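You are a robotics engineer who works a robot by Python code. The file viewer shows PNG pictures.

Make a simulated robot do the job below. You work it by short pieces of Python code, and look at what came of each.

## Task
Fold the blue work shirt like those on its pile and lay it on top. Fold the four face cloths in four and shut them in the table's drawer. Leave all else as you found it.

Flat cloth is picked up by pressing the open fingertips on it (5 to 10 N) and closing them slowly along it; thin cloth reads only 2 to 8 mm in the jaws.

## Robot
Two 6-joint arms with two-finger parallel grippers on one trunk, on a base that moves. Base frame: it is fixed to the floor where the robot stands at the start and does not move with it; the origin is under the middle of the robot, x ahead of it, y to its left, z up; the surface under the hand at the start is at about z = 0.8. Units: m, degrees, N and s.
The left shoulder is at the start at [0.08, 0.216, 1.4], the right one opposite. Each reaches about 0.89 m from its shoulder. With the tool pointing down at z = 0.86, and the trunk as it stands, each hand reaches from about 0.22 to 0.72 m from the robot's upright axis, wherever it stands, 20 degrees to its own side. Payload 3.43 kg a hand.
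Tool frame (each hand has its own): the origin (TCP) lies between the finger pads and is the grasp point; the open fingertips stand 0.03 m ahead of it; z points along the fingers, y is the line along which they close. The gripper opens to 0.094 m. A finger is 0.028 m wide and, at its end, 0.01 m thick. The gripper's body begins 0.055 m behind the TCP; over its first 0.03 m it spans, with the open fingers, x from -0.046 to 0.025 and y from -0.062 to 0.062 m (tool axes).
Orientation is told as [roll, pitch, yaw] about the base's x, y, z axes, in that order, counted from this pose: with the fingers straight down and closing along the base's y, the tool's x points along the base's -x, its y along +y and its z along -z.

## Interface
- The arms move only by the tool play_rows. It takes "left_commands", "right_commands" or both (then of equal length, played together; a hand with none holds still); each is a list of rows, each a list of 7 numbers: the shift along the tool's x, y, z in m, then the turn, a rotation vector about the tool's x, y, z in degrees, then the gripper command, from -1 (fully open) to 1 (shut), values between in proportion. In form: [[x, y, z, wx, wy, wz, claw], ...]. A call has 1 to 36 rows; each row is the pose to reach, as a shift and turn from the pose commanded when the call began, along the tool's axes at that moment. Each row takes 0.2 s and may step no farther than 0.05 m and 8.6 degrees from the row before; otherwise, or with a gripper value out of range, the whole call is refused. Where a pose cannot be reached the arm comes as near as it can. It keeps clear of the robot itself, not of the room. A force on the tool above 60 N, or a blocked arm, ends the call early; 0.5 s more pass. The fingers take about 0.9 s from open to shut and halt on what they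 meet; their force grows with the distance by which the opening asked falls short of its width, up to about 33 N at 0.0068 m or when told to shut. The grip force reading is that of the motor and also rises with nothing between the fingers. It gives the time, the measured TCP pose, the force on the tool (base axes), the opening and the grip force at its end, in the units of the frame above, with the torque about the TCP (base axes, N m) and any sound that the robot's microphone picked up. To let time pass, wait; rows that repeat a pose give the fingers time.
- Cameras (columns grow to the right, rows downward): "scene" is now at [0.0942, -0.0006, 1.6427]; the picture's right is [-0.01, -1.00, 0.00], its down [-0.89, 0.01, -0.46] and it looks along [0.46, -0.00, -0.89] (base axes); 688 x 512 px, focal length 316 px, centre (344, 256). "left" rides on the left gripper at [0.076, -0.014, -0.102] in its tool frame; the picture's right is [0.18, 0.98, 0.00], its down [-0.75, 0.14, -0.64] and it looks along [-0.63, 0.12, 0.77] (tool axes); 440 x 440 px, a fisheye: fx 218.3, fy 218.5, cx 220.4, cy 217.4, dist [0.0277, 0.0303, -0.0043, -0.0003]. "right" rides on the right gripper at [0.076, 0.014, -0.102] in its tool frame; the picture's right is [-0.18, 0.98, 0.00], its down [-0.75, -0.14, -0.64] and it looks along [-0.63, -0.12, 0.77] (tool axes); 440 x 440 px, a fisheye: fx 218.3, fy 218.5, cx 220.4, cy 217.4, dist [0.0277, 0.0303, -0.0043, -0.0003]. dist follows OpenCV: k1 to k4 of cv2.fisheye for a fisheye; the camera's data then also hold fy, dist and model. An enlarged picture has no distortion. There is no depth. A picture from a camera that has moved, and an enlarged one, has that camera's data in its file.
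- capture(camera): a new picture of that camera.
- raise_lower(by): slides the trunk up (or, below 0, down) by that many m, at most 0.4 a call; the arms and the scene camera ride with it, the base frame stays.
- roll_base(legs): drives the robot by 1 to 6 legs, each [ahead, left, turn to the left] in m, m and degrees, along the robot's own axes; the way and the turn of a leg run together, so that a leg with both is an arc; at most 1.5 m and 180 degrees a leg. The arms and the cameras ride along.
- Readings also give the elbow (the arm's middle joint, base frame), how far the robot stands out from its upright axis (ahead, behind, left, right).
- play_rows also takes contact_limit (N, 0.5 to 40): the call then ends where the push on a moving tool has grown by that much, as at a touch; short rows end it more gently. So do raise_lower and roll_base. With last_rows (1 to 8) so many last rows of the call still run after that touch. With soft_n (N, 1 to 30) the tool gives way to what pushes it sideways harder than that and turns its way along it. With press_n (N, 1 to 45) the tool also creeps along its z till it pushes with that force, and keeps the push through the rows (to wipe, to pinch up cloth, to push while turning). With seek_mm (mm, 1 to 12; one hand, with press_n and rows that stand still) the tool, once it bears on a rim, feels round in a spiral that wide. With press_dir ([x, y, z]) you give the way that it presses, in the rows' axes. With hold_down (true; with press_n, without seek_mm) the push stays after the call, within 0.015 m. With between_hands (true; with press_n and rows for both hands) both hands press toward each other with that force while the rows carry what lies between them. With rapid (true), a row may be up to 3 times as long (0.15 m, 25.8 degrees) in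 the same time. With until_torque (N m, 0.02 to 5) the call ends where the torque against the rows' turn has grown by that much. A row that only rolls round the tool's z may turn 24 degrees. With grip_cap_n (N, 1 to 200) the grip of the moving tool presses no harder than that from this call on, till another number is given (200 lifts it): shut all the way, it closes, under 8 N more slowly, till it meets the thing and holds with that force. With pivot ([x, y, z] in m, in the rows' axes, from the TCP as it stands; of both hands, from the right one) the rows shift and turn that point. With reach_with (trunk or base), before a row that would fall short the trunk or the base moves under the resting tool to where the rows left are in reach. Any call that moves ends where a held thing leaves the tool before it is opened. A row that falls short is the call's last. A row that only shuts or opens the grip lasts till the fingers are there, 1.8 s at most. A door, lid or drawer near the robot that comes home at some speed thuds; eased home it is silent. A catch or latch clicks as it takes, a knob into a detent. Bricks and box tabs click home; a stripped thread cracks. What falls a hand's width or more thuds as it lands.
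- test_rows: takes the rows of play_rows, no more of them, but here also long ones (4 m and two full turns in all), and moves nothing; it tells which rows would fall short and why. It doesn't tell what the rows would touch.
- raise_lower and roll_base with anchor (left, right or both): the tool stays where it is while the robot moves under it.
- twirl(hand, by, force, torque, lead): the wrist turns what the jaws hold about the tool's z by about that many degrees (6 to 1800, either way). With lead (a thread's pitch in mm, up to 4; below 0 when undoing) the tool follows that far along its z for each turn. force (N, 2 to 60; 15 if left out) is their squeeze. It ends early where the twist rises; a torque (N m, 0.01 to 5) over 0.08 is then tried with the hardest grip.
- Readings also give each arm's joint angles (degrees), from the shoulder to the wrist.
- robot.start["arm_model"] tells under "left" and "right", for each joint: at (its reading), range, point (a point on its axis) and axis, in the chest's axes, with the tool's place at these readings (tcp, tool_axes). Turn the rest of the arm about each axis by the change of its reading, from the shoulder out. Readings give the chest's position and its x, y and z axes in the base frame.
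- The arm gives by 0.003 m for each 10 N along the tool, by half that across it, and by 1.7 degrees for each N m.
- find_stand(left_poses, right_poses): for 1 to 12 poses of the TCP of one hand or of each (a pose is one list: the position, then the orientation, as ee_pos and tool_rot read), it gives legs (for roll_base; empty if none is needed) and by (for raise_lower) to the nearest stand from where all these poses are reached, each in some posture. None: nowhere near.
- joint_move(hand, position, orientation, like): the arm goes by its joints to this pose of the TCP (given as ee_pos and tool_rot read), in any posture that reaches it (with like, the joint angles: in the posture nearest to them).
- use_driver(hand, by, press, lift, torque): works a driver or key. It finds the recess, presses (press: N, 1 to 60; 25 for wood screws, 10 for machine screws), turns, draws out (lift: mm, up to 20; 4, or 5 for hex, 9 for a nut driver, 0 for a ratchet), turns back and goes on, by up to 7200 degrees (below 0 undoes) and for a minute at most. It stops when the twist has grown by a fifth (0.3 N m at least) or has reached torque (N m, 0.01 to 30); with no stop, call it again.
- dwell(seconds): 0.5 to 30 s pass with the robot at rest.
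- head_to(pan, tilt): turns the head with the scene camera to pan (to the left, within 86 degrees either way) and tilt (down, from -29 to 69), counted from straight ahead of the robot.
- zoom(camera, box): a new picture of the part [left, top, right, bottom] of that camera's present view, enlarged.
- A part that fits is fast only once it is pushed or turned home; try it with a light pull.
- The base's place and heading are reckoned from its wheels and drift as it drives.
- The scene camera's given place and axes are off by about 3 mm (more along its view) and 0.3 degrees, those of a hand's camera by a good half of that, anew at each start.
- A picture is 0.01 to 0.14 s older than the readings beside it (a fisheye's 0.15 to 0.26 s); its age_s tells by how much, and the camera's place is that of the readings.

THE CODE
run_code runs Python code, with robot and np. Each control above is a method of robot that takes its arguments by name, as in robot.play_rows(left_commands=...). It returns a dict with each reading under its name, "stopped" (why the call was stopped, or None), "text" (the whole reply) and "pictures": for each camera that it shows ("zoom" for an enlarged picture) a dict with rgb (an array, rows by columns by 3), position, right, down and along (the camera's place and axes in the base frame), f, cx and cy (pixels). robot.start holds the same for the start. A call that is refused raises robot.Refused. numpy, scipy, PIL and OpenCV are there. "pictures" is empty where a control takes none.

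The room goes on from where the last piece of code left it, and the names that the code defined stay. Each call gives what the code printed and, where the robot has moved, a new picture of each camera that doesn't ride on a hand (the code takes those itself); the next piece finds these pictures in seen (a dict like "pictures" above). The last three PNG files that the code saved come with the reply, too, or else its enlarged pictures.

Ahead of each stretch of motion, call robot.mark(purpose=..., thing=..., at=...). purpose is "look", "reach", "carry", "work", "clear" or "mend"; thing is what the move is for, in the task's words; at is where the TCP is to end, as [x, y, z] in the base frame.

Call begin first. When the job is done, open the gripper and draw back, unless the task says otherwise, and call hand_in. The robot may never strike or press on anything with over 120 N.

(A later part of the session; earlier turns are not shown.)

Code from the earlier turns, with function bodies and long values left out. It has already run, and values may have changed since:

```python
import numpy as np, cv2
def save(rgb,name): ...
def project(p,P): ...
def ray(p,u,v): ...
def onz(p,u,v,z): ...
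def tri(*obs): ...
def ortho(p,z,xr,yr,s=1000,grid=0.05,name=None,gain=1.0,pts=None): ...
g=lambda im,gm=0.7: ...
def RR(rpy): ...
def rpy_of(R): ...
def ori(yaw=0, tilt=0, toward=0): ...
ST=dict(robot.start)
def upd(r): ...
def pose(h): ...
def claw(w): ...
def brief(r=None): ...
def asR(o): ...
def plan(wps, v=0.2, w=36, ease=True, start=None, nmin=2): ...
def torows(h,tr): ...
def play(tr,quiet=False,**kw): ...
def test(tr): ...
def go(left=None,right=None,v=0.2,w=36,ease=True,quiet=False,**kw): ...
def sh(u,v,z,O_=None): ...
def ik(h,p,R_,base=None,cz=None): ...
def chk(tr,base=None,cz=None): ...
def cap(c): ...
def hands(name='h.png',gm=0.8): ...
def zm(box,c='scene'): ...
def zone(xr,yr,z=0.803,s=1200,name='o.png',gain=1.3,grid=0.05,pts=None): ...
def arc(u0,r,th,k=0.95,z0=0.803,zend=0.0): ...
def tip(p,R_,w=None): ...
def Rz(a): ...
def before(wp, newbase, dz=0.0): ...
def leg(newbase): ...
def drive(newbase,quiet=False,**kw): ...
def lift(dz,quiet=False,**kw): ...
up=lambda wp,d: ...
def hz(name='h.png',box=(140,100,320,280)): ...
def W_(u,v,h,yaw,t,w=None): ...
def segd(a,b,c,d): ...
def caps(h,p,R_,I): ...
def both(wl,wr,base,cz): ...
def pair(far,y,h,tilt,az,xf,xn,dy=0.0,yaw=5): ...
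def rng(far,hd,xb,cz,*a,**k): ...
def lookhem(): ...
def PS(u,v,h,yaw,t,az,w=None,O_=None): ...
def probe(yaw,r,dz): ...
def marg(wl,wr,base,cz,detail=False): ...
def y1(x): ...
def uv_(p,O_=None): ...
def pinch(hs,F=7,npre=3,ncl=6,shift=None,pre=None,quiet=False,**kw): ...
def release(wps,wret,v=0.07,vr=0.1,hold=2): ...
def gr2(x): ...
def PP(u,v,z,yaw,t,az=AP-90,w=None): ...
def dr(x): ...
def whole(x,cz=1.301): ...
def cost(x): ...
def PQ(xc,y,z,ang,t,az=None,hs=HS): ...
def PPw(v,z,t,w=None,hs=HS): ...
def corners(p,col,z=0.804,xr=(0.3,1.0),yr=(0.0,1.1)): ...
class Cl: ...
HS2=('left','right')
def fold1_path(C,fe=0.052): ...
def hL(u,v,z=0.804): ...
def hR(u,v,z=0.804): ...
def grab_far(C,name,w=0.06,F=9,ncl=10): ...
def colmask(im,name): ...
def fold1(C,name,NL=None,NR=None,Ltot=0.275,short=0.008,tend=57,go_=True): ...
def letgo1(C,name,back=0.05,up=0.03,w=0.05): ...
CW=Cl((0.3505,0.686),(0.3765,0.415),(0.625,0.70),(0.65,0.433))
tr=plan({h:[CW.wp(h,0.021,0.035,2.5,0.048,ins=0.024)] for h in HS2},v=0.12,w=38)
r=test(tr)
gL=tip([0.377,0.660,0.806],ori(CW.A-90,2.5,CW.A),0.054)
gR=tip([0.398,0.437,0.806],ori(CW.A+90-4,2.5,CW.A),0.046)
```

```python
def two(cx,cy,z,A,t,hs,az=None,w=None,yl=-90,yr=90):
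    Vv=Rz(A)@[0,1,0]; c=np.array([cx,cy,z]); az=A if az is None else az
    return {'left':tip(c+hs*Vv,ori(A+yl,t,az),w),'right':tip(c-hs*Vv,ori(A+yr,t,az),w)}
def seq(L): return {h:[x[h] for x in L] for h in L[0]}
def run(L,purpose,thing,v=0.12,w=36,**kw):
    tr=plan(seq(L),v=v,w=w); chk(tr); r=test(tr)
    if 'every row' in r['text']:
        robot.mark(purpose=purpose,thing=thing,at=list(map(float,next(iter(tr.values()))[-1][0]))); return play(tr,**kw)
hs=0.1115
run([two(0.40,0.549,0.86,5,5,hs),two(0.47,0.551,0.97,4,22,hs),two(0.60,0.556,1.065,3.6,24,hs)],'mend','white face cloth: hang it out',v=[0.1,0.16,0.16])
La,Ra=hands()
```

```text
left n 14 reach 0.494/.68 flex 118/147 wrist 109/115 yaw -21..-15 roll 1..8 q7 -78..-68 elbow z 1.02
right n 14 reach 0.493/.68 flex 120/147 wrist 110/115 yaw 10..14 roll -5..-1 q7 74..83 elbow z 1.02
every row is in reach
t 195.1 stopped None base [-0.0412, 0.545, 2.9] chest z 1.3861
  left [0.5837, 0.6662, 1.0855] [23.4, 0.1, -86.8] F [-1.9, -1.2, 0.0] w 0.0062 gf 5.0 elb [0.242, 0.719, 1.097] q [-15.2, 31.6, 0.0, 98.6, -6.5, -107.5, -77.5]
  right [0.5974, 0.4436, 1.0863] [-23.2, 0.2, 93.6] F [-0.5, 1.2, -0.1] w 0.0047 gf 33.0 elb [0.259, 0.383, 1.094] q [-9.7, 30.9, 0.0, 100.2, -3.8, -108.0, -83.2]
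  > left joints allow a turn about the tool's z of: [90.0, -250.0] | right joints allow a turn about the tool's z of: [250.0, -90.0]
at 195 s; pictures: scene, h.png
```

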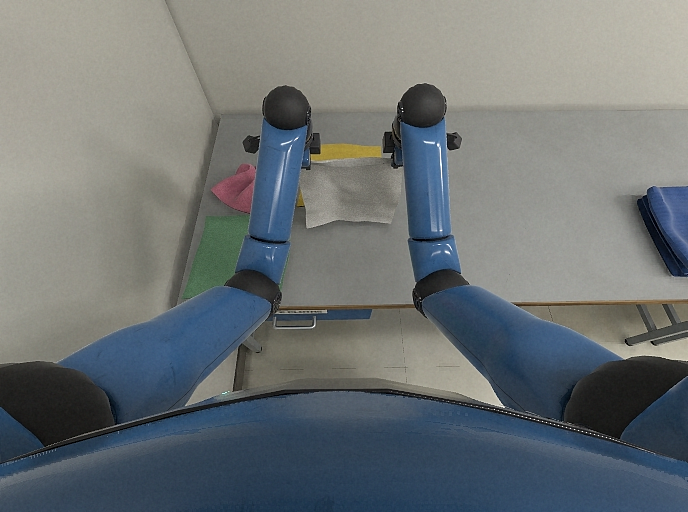

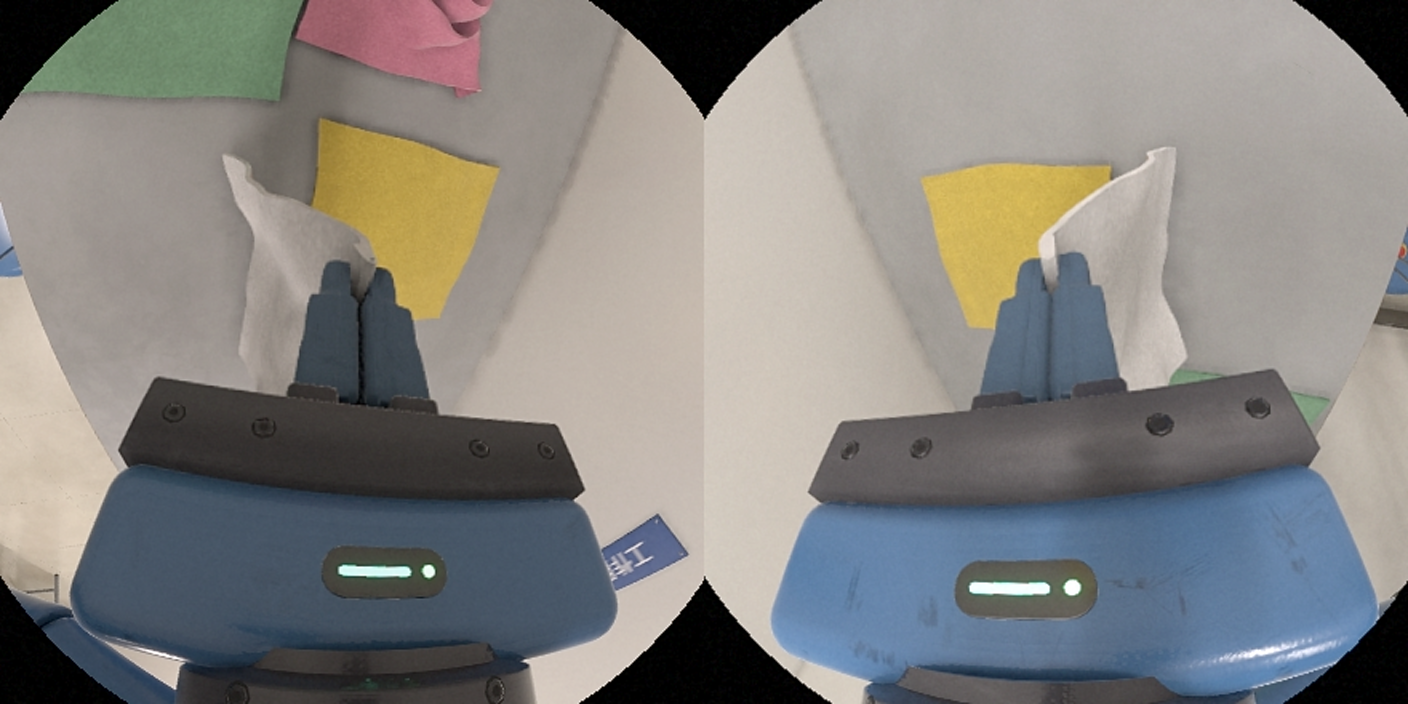

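```python
S=cap('scene'); c=zm([285,135,415,235]); a=zm([110,70,270,260],'left'); b=zm([190,70,350,260],'right')
save(np.hstack([g(c['rgb'],0.8),cv2.resize(a['rgb'],(512,512)),cv2.resize(b['rgb'],(512,512))]),'a.png')
print(tri((S,307,227),(La,224/1.6,155/1.6))); print(tri((S,392,224),(Ra,(1175-704)/1.6,148/1.6)))
for u,v in((240,160),(250,175),(272,193),(310,207),(345,228)):
    d=ray(La,u/1.6,v/1.6); t=(0.68-La['position'][1])/d[1]; print(np.round(La['position']+t*d,3))
```

```text
(array([0.55865422, 0.67947601, 0.83357749]), [array([ 0.6, -0.4]), array([-0.6, -1.2])])
(array([0.58575826, 0.4251091 , 0.82091614]), [array([0.1, 0.1]), array([-0.1,  0.2])])
[0.571 0.68  0.865]
[0.571 0.68  0.92 ]
[0.578 0.68  0.964]
[0.595 0.68  0.988]
[0.605 0.68  1.019]
at 199 s; pictures: a.png
```

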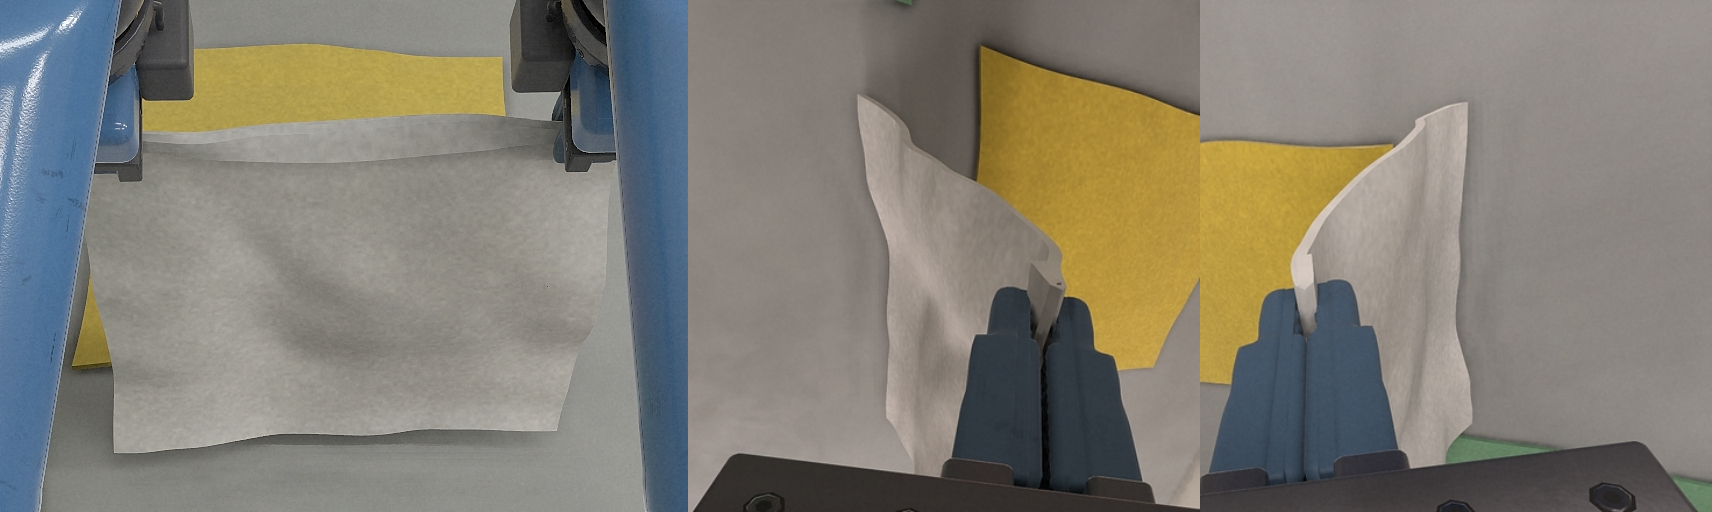

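```python
A=3.6
yy=lambda x:0.556+(x-0.60)*np.tan(np.radians(A))
run([two(x,yy(x),z,A,t,hs) for x,z,t in((0.588,1.036,24),(0.548,1.024,24),(0.49,0.998,24),(0.42,0.955,24),(0.340,0.888,20))],'work','white face cloth: lay its lower half down',v=[0.1,0.16,0.17,0.16,0.14])
Zs=zone((0.28,0.72),(0.35,0.78),z=0.804,s=2000,gain=1.1,grid=0.02); La,Ra=hands()
```

```text
left n 13 reach 0.499/.68 flex 127/147 wrist 107/115 yaw -31..-15 roll 7..11 q7 -78..-61 elbow z 1.02
right n 13 reach 0.492/.68 flex 130/147 wrist 108/115 yaw 10..19 roll -6..-4 q7 72..83 elbow z 1.02
every row is in reach
t 202.7 stopped None base [-0.0411, 0.545, 2.9] chest z 1.3861
  left [0.3223, 0.6496, 0.9161] [20.1, -0.1, -86.1] F [-0.4, -0.7, 1.0] w 0.0062 gf 4.6 elb [-0.02, 0.792, 1.026] q [-31.0, -14.0, 0.0, 125.8, -10.4, -94.4, -60.2]
  right [0.3369, 0.4286, 0.9141] [-20.5, 0.0, 93.6] F [0.5, 0.6, 1.1] w 0.0047 gf 32.6 elb [-0.023, 0.308, 1.03] q [-19.2, -17.6, 0.0, 128.1, -6.3, -90.9, -72.9]
  > left joints allow a turn about the tool's z of: [110.0, -230.0] | right joints allow a turn about the tool's z of: [240.0, -100.0]
at 203 s; pictures: scene, o.png, h.png
```

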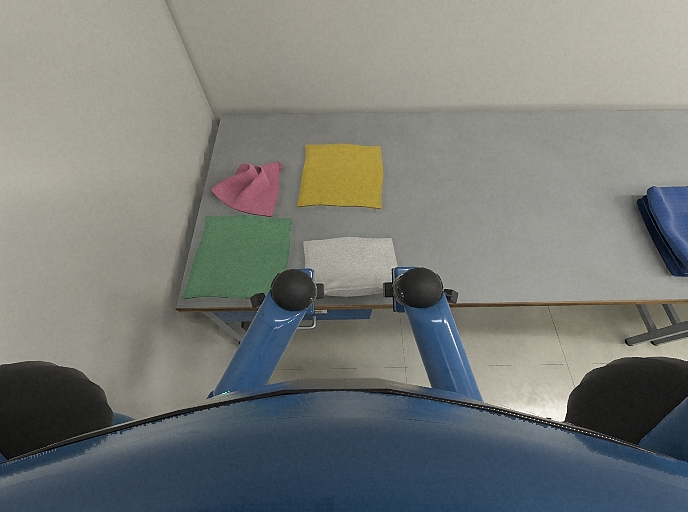

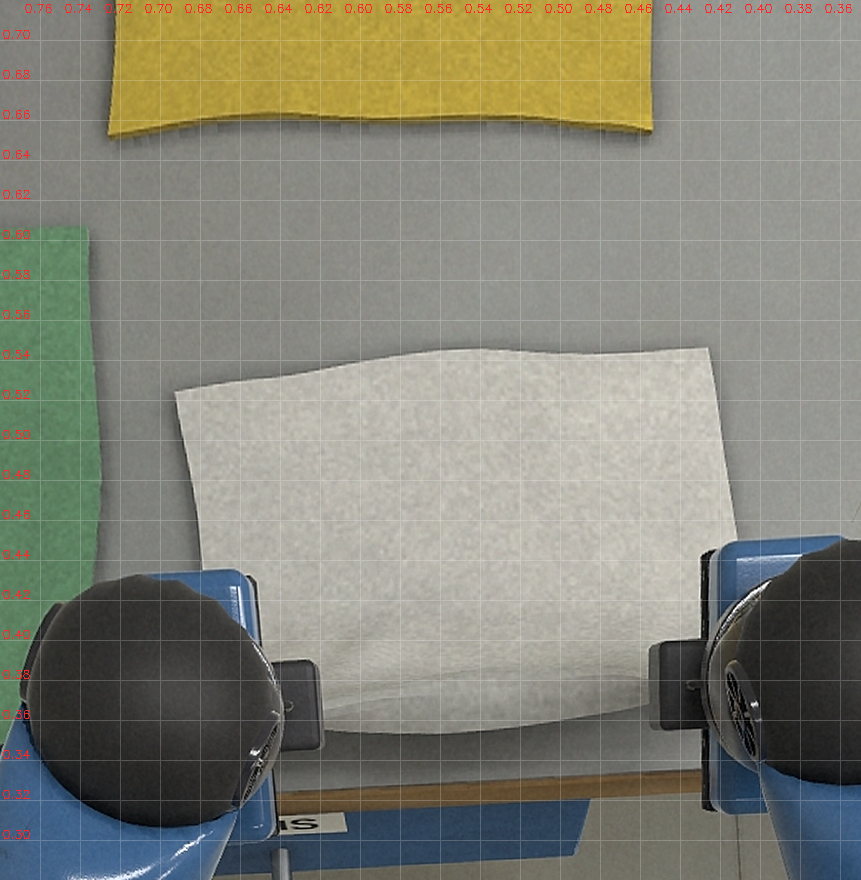

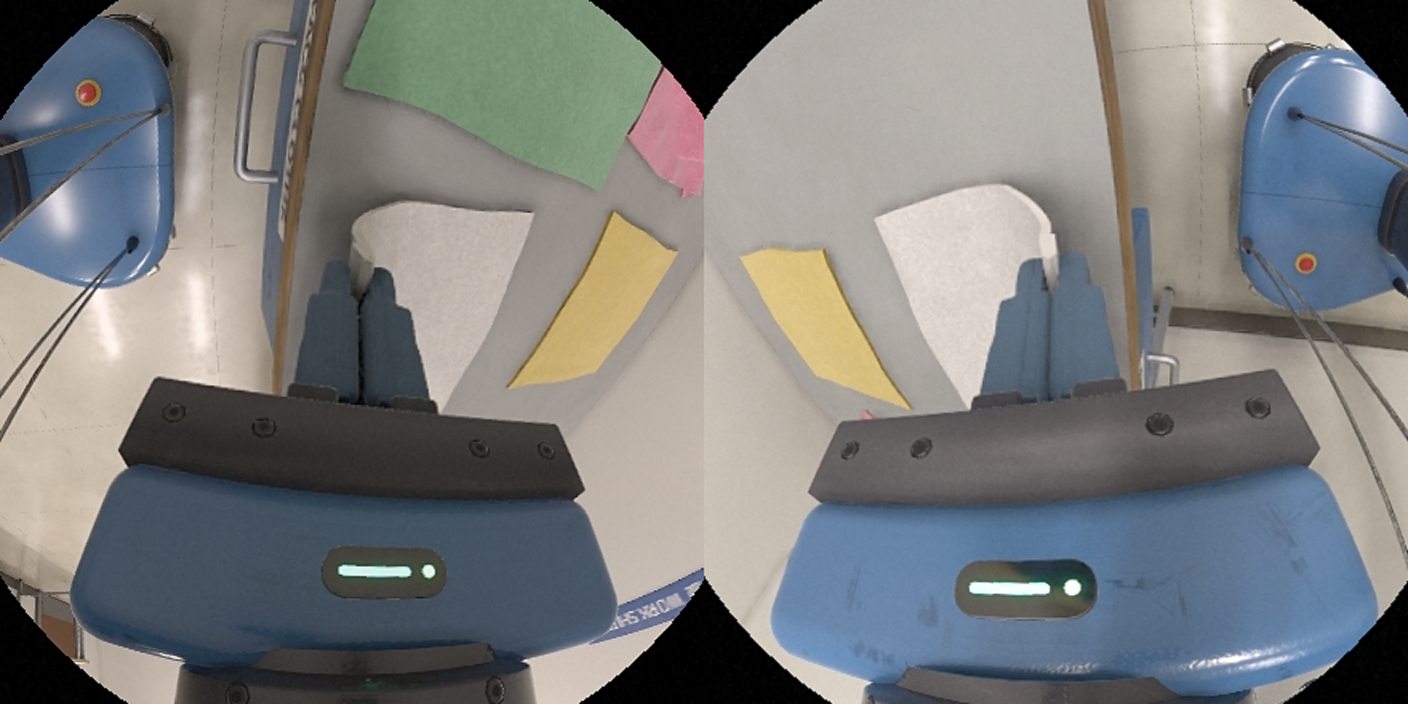

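```python
def lr(pl,pr,z,A,t,w=None): return {'left':tip([*pl,z],ori(A-90,t,A),w),'right':tip([*pr,z],ori(A+90,t,A),w)}
A=4.5; Uw=Rz(A)@[1,0,0]; eL=np.array([0.461,0.665]); eR=np.array([0.488,0.444])
L_=[lr(eL-d*Uw[:2],eR-(d+0.005)*Uw[:2],z,A,t) for d,z,t in((0.085,0.882,6),(0.04,0.866,-6))]+[lr(eL,eR,0.834,A,-17)]
print([marg(x['left'],x['right'],ST['robot x, y, heading'],1.386,True) for x in L_])
run(L_,'work','white face cloth: fold in half',v=0.1)
Zs=zone((0.28,0.72),(0.35,0.78),z=0.804,s=2000,gain=1.1,grid=0.02); hz(box=(110,70,350,310));
```

```text
[(6.6, 'Lwrist'), (1.4, 'Rwrist'), (4.6, 'Lwrist')]
left n 11 reach 0.607/.68 flex 125/147 wrist 113/115 yaw -30..-14 roll -5..10 q7 -74..-61 elbow z 1.02
right n 11 reach 0.615/.68 flex 128/147 wrist 113/115 yaw 10..19 roll -6..3 q7 73..81 elbow z 1.02
every row is in reach
t 205.5 stopped None base [-0.0412, 0.545, 2.9] chest z 1.3861
  left [0.4703, 0.665, 0.8627] [-17.3, 0.2, -85.7] F [-0.8, -0.4, 1.1] w 0.0062 gf 5.0 elb [0.218, 0.73, 1.079] q [-13.7, 26.6, 0.0, 66.4, 4.6, -109.7, -73.8]
  right [0.4974, 0.4444, 0.8626] [17.4, -0.2, 94.3] F [-1.9, 0.6, -0.5] w 0.0043 gf 33.2 elb [0.247, 0.38, 1.086] q [-9.7, 28.6, 0.0, 63.2, 2.7, -108.9, -81.4]
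  > left joints allow a turn about the tool's z of: [90.0, -240.0] | right joints allow a turn about the tool's z of: [250.0, -90.0]
at 206 s; pictures: scene, o.png, h.png
```

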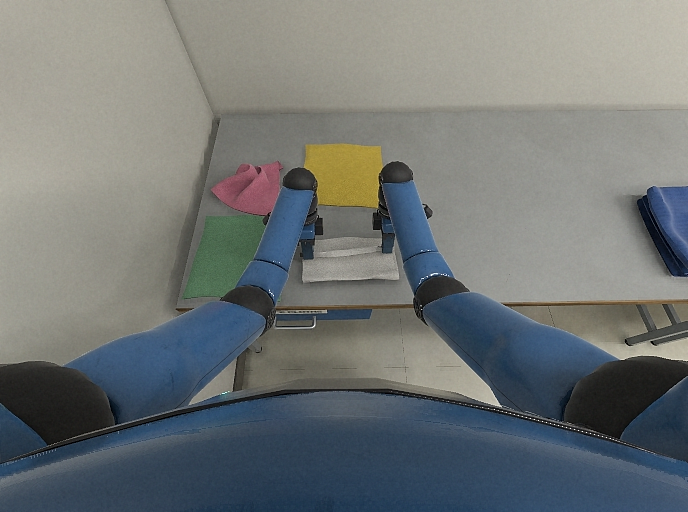

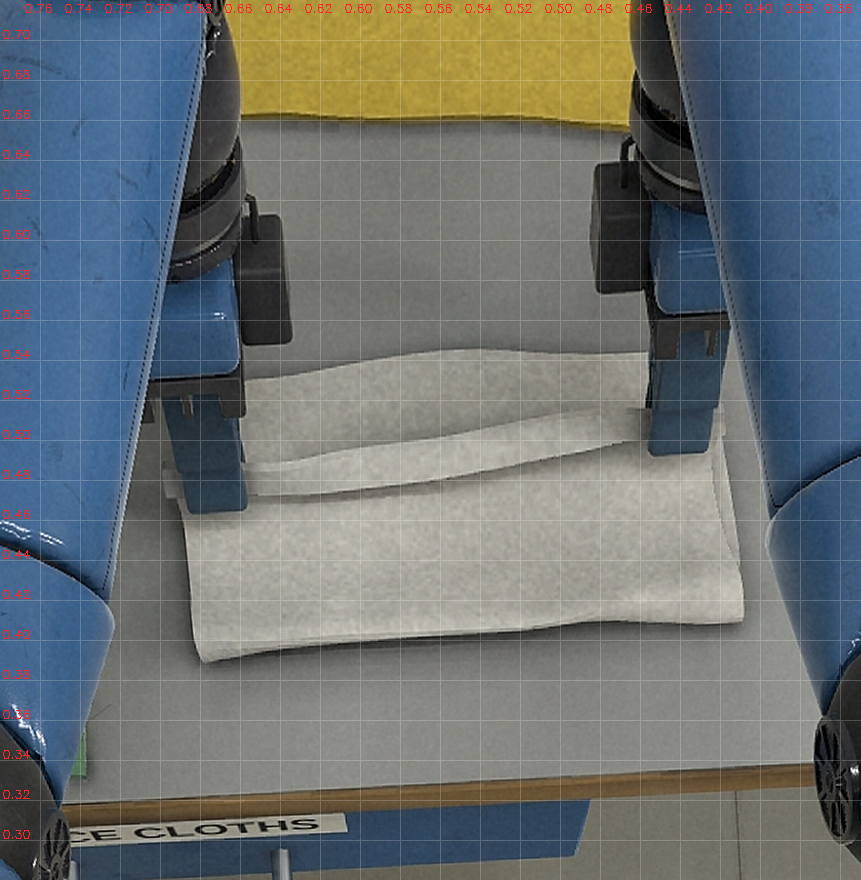

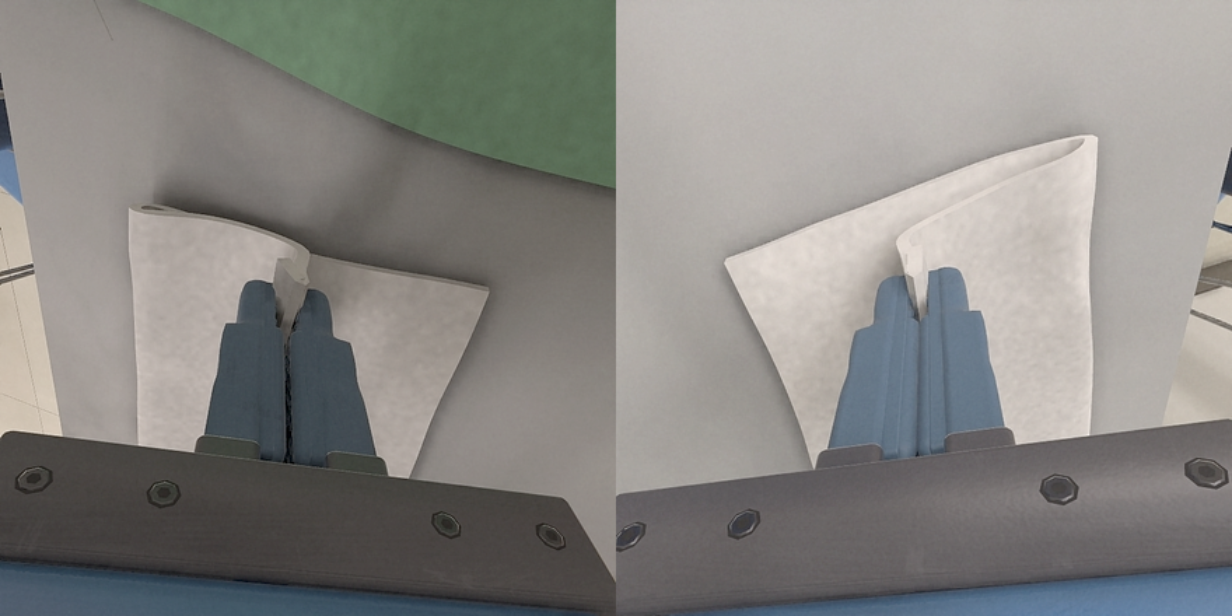

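```python
u2=Uw[:2]
tr=release(seq([lr(eL+0.010*u2,eR+0.010*u2,0.834,A,-18),lr(eL+0.013*u2,eR+0.013*u2,0.842,A,-18,0.05)]),seq([lr(eL+0.06*u2,eR+0.06*u2,0.85,A,-12,0.055),lr(eL+0.085*u2,eR+0.085*u2,0.89,A,-2,0.06)]),v=0.06,vr=0.1,hold=1)
chk(tr); r=test(tr)
if 'every row' in r['text']:
    robot.mark(purpose='clear',thing='white face cloth: let the fold go',at=list(map(float,tr['left'][-1][0]))); play(tr)
    Zs=zone((0.28,0.72),(0.35,0.78),z=0.806,s=2000,gain=1.1,grid=0.02); La,Ra=hands()
```

```text
left n 14 reach 0.630/.68 flex 72/147 wrist 110/115 yaw -13..-12 roll -5..-1 q7 -76..-74 elbow z 1.08
right n 14 reach 0.639/.68 flex 69/147 wrist 109/115 yaw 9..10 roll 0..3 q7 81..82 elbow z 1.09
every row is in reach
t 208.8 stopped None base [-0.0411, 0.545, 2.9] chest z 1.3861
  left [0.5467, 0.6717, 0.9191] [-2.2, -0.1, -85.2] F [-0.9, -0.7, 0.7] w 0.0593 gf 0.1 elb [0.24, 0.729, 1.094] q [-12.8, 30.9, 0.0, 71.1, 0.7, -104.1, -74.9]
  right [0.5737, 0.4511, 0.9197] [1.7, 0.0, 94.6] F [-0.9, 0.4, -0.4] w 0.0597 gf 0.0 elb [0.267, 0.384, 1.101] q [-9.5, 32.6, 0.0, 68.4, 0.2, -102.6, -82.3]
  > left joints allow a turn about the tool's z of: [90.0, -240.0] | right joints allow a turn about the tool's z of: [250.0, -90.0]
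at 209 s; pictures: scene, o.png, h.png
```

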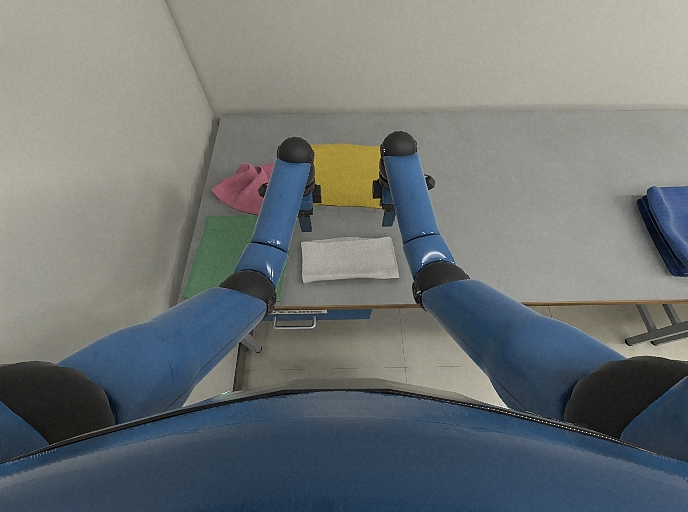

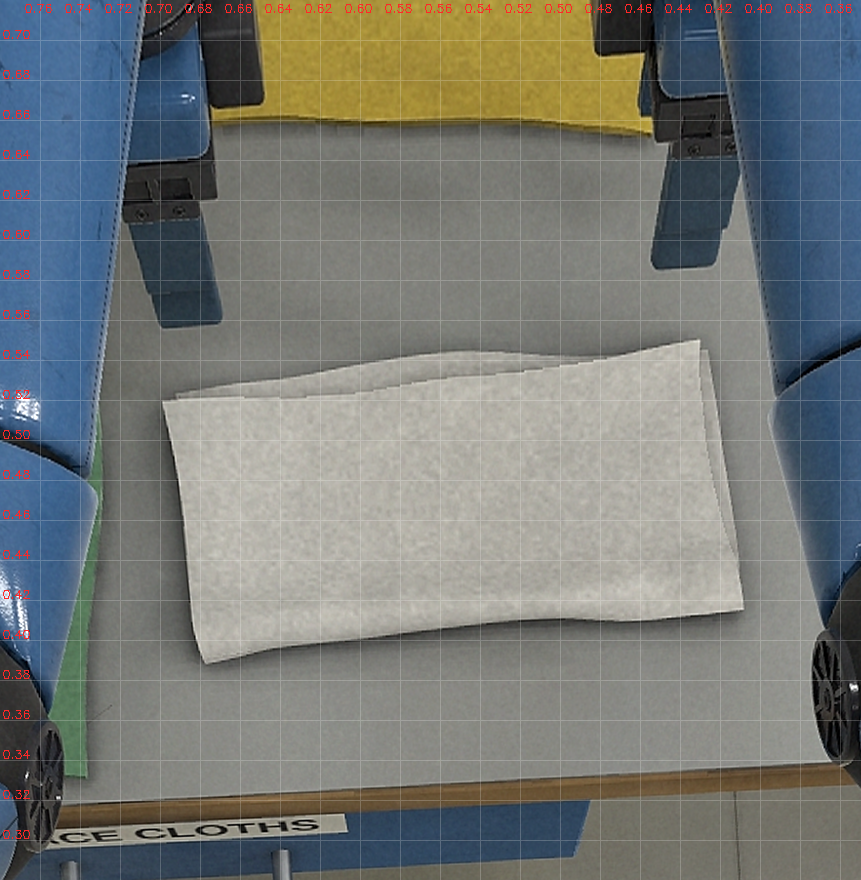

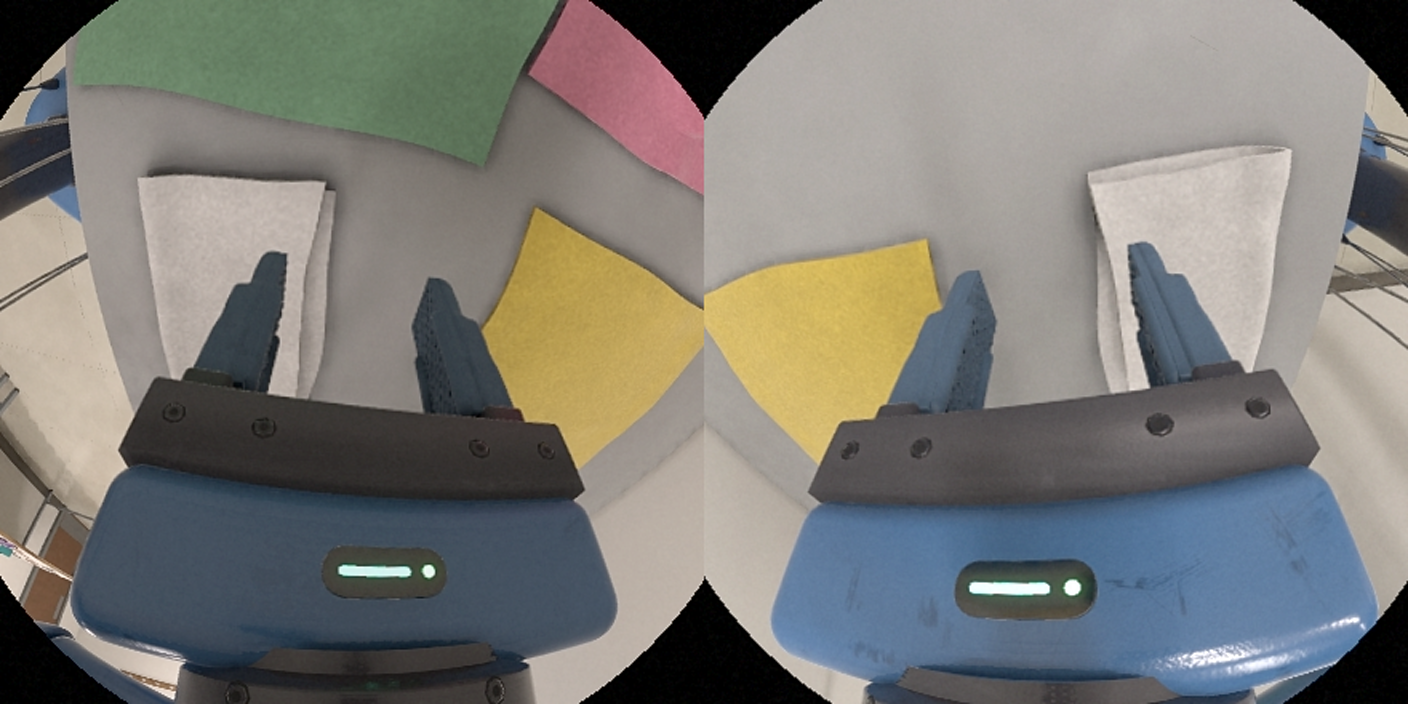

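```python
S=cap('scene'); Zg=zone((0.28,0.9),(0.68,1.1),z=0.804,s=1400,gain=1.2,grid=0.02)
def wall(x): return 1.06+0.06*(x-0.3)
def wallgap(wp,base,cz):
    I=ik('left',wp[0],wp[1],base,cz); p,R_=wp[0],wp[1]; x,y,z=R_.T
    pts=[(I['W'],0.048),(I['E'],0.06),(I['S'],0.085),(p-0.115*z+0.085*x-0.014*y,0.022)]+[(p-0.07*z+a*x+b_*y,0.0) for a in(-0.05,0.027) for b_ in(-0.064,0.064)]
    return round(min(wall(q[0])-q[1]-r for q,r in pts),3)
def lr(pl,pr,z,A,t,w=None,yl=-90,yr=90): return {'left':tip([*pl,z],ori(A+yl,t,A),w),'right':tip([*pr,z],ori(A+yr,t,A),w)}
for NB in([-0.13,0.645,8],[-0.15,0.64,8],[-0.11,0.65,12]):
    L_=[lr((0.355,0.983),(0.355,0.757),0.806,0,2.5,yl=90),lr((0.33,0.975),(0.33,0.75),0.885,1,15,yl=90),lr((0.40,0.975),(0.40,0.75),0.866,1,-6,yl=90),lr((0.455,0.975),(0.455,0.75),0.834,1,-18,yl=90)]
    print(NB,[(marg(x['left'],x['right'],NB,1.386,True),wallgap(x['left'],NB,1.386)) for x in L_])
```

```text
[-0.13, 0.645, 8] [((18.7, 'arms'), np.float64(0.026)), ((15.4, 'Rwrist'), np.float64(0.033)), ((8.4, 'Lwrist'), np.float64(0.039)), ((-12.9, 'Rreach'), np.float64(0.043))]
[-0.15, 0.64, 8] [((18.7, 'arms'), np.float64(0.026)), ((16.7, 'Rwrist'), np.float64(0.033)), ((10.9, 'Lwrist'), np.float64(0.039)), ((-20.0, 'Rreach'), np.float64(0.043))]
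[-0.11, 0.65, 12] [((18.7, 'arms'), np.float64(0.026)), ((13.5, 'Rwrist'), np.float64(0.033)), ((7.8, 'Lwrist'), np.float64(0.039)), ((-6.8, 'Lreach'), np.float64(0.043))]
at 209 s; pictures: o.png
```

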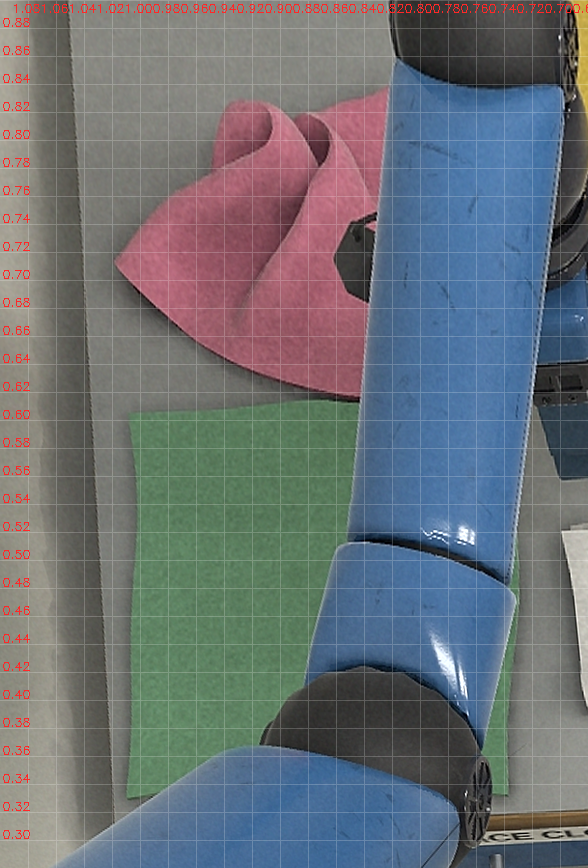

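```python
NB=[-0.07,0.648,9]
L_=[lr((0.355,0.979),(0.355,0.757),0.806,0,2.5,yl=90),lr((0.315,0.972),(0.315,0.75),0.885,1,15,yl=90),lr((0.40,0.972),(0.40,0.75),0.866,1,-5,yl=90),lr((0.455,0.972),(0.455,0.75),0.834,1,-18,yl=90)]
print([(marg(x['left'],x['right'],NB,1.386,True),wallgap(x['left'],NB,1.386)) for x in L_])
robot.mark(purpose='reach',thing='green face cloth: near corners',at=[0.355,0.979,0.836])
drive(NB)
pl,Rl=pose('left')
Wl=[tip([0.47,0.86,0.885],ori(-10,4,0),0.055),tip([0.40,0.93,0.865],ori(60,3,0),0.052),tip([0.356,0.977,0.842],ori(90,2.5,0),0.052)]
Wr=[tip([0.47,0.64,0.885],ori(96,1,0),0.055),tip([0.40,0.71,0.865],ori(93,2,0),0.052),tip([0.356,0.755,0.842],ori(90,2.5,0),0.052)]
tr=plan({'left':Wl,'right':Wr},v=0.18,w=41); chk(tr); r=test(tr)
print('wall',min(wallgap(x,ST['robot x, y, heading'],1.386) for x in tr['left']),'arms',min(marg(a,b_,ST['robot x, y, heading'],1.386) for a,b_ in zip(tr['left'],tr['right'])))
```

```text
[((17.6, 'arms'), np.float64(0.03)), ((10.1, 'Rin'), np.float64(0.035)), ((3.9, 'Lwrist'), np.float64(0.042)), ((7.2, 'Rreach'), np.float64(0.046))]
t 210.6 stopped None base [-0.0734, 0.6485, 8.5] chest z 1.3861
  left [0.502, 0.8339, 0.9198] [-1.7, -0.2, -79.3] F [-0.8, -1.2, -0.1] w 0.0593 gf 0.1 elb [0.191, 0.858, 1.093] q [-12.8, 30.6, 0.0, 71.8, 0.6, -104.0, -74.9]
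  right [0.5514, 0.6168, 0.92] [1.6, 0.1, 100.4] F [-0.1, 0.3, -1.2] w 0.0597 gf 0.0 elb [0.2539, 0.518, 1.101] q [-9.6, 32.6, 0.0, 68.4, 0.2, -102.6, -82.3]
left n 23 reach 0.595/.68 flex 100/147 wrist 105/115 yaw -13..7 roll -1..0 q7 -73..75 elbow z 1.03
right n 23 reach 0.604/.68 flex 92/147 wrist 107/115 yaw 10..36 roll -2..0 q7 45..82 elbow z 1.04
every row is in reach
wall 0.032 arms 7.249172154968591
at 211 s; pictures: scene
```

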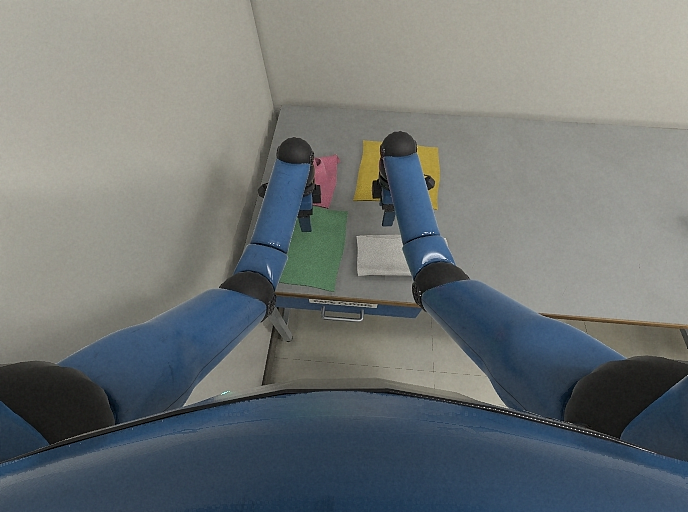

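```python
S=cap('scene'); La,Ra=cap('left'),cap('right')
c=zm([240,270,400,390]); save(g(c['rgb'],0.75),'a.png')
ortho(La,0.804,(0.28,0.75),(0.7,1.12),s=1500,gain=1.4,grid=0.02,name='b.png')
Zg=zone((0.28,0.7),(0.66,1.1),z=0.804,s=1600,gain=1.2,grid=0.02)
```

```text
at 211 s; pictures: a.png, b.png, o.png
```

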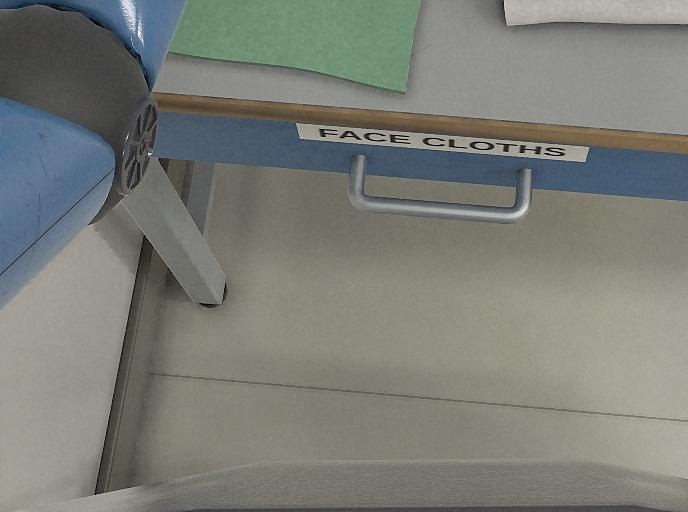

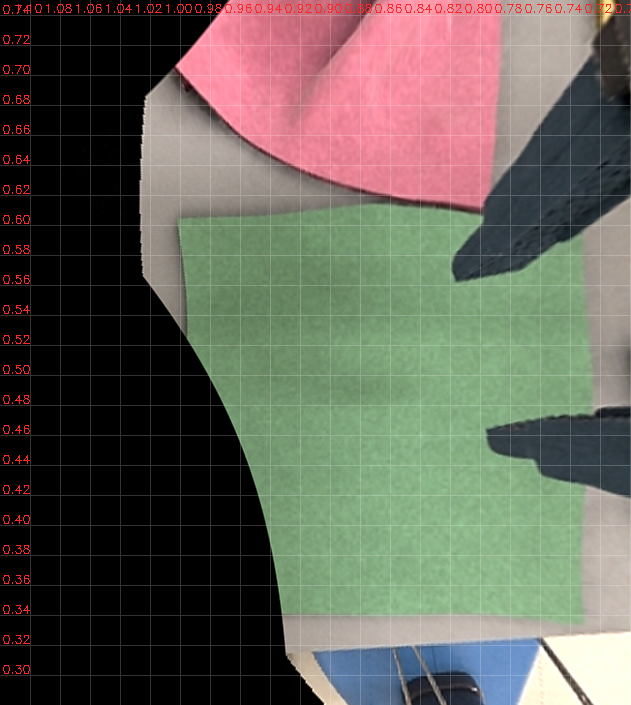

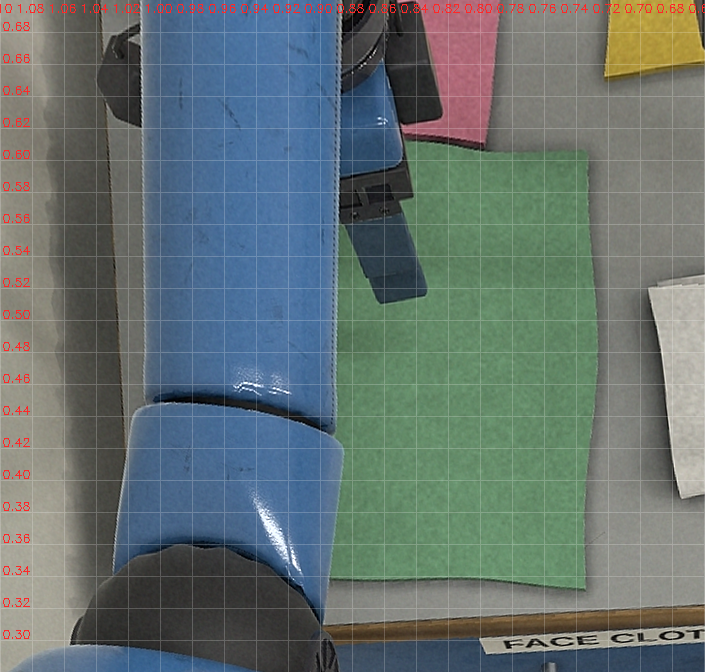

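```python
Wl[-1]=tip([0.356,0.974,0.842],ori(90,2.5,0),0.052)
tr=plan({'left':Wl,'right':Wr},v=0.18,w=41); play(tr); La,Ra=hands()
def hort(xr,yl,yr,z=0.804,s=3500):
    a=ortho(La,z,xr,yl,s=s,gain=1.3,grid=0.02); b=ortho(Ra,z,xr,yr,s=s,gain=1.3,grid=0.02); n=min(len(a),len(b)); save(np.hstack([a[:n],b[:n]]),'a.png')
hort((0.29,0.45),(0.91,1.07),(0.69,0.85))
```

```text
t 215.8 stopped None base [-0.0732, 0.6481, 8.5] chest z 1.3861
  left [0.3547, 0.973, 0.8718] [-2.5, 0.1, 89.9] F [-0.3, -1.0, 0.8] w 0.053 gf 0.1 elb [0.04, 0.892, 1.028] q [6.5, 4.8, 0.0, 100.6, 0.8, -103.0, 75.1]
  right [0.3549, 0.7538, 0.8721] [-2.5, 0.2, 90.1] F [-0.2, -0.6, 0.4] w 0.0538 gf 0.2 elb [0.121, 0.53, 1.041] q [-36.5, 12.7, 0.0, 90.4, -1.9, -101.5, -45.5]
  > left joints allow a turn about the tool's z of: [240.0, -90.0] | right joints allow a turn about the tool's z of: [210.0, -120.0]
at 216 s; pictures: scene, h.png, a.png
```

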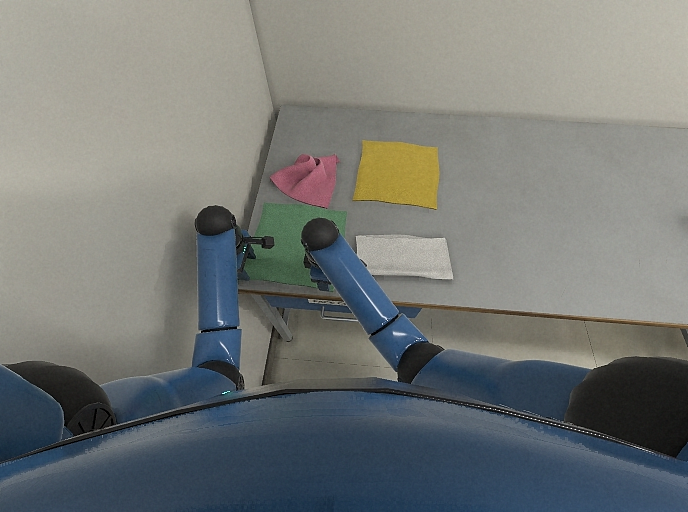

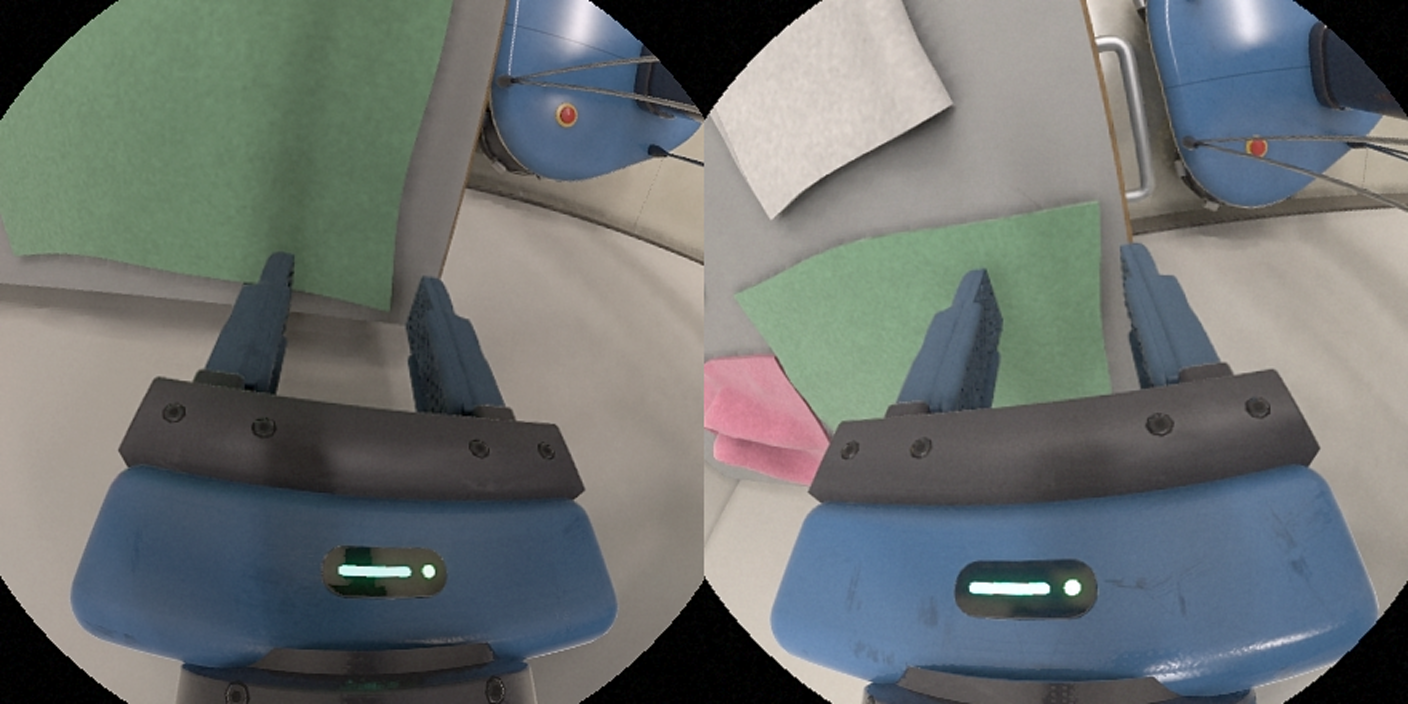

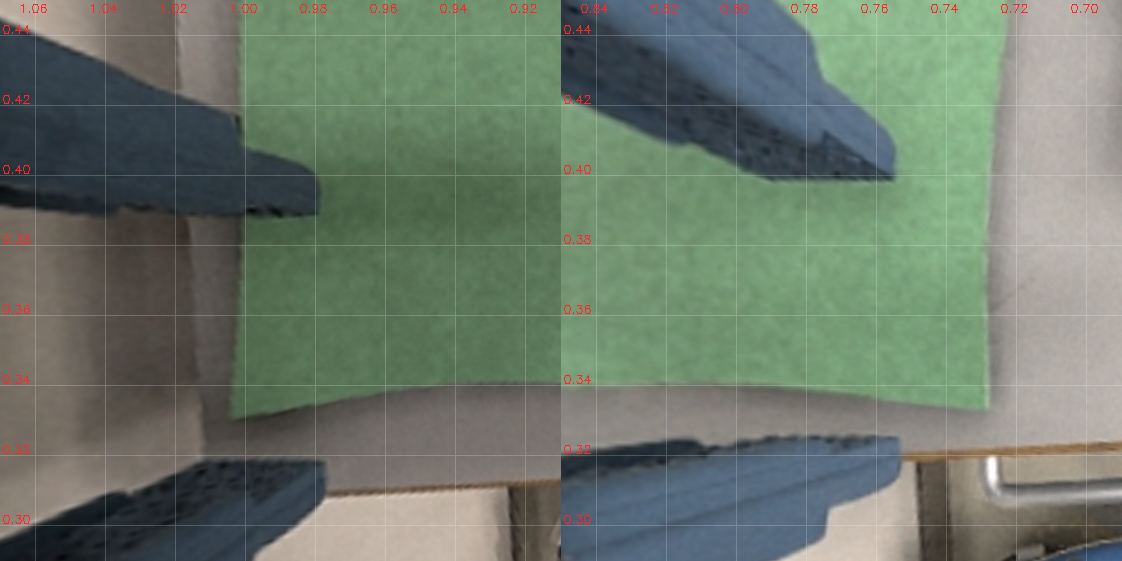

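```python
robot.mark(purpose='reach',thing='green face cloth: pinch the near corners',at=[0.357,0.976,0.833])
x=lr((0.357,0.976),(0.358,0.753),0.806,0,2.5,0.052,yl=90)
play(plan(seq([x]),v=0.07),quiet=True)
pinch(HS2,F=9,npre=4,ncl=9); hz();
```

```text
t 228.2 stopped None base [-0.0732, 0.6482, 8.5] chest z 1.3861
  left [0.3563, 0.976, 0.8328] [-2.9, -0.3, 89.9] F [-0.1, -0.5, 7.3] w 0.0074 gf 16.5 elb [0.039, 0.891, 1.028] q [6.7, 4.6, 0.0, 93.6, 0.5, -95.4, 74.7]
  right [0.3566, 0.7548, 0.8329] [-2.6, -0.6, 89.8] F [-0.6, 0.7, 9.4] w 0.0078 gf 14.2 elb [0.121, 0.529, 1.041] q [-36.1, 12.6, 0.0, 83.4, -1.3, -93.8, -45.3]
  > left joints allow a turn about the tool's z of: [240.0, -90.0] | right joints allow a turn about the tool's z of: [210.0, -120.0]
at 228 s; pictures: scene, h.png
```

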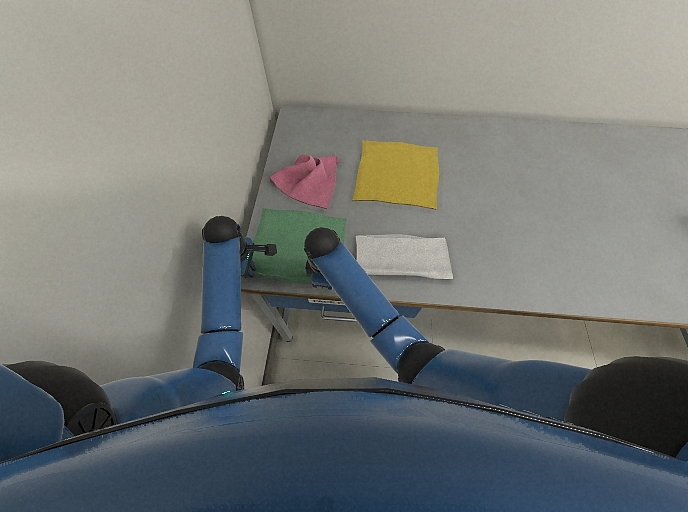

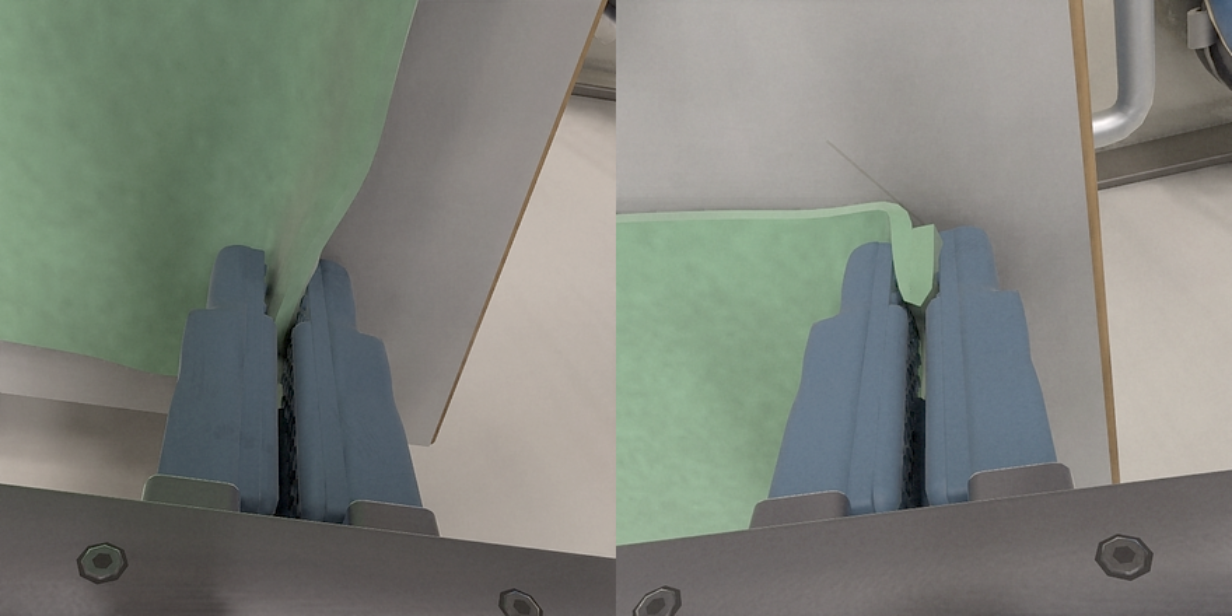

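```python
run([lr((0.342,0.975),(0.342,0.753),0.835,0,8,yl=90),lr((0.312,0.973),(0.312,0.751),0.885,0,16,yl=90)],'work','green face cloth: lift its near edge',v=0.1)
Zg=zone((0.28,0.7),(0.66,1.1),z=0.804,s=1800,gain=1.2,grid=0.02); La,Ra=cap('left'),cap('right')
```

```text
left n 7 reach 0.514/.68 flex 121/147 wrist 98/115 yaw 7..12 roll -5..-1 q7 71..75 elbow z 1.02
right n 7 reach 0.553/.68 flex 108/147 wrist 102/115 yaw 37..47 roll -13..-2 q7 39..45 elbow z 1.03
every row is in reach
t 230.2 stopped None base [-0.0732, 0.6482, 8.5] chest z 1.3861
  left [0.3042, 0.9735, 0.9095] [-15.4, 0.3, 90.3] F [-0.6, -1.4, -0.6] w 0.0047 gf 32.9 elb [-0.04, 0.868, 1.022] q [11.5, -8.4, 0.0, 120.5, 5.4, -97.6, 71.7]
  right [0.3041, 0.7503, 0.909] [-15.6, 0.1, 90.0] F [0.3, 1.3, 0.3] w 0.0047 gf 32.9 elb [0.073, 0.496, 1.027] q [-46.8, 3.4, 0.0, 107.7, -13.2, -101.9, -38.4]
  > left joints allow a turn about the tool's z of: [240.0, -100.0] | right joints allow a turn about the tool's z of: [210.0, -130.0]
at 230 s; pictures: scene, o.png
```

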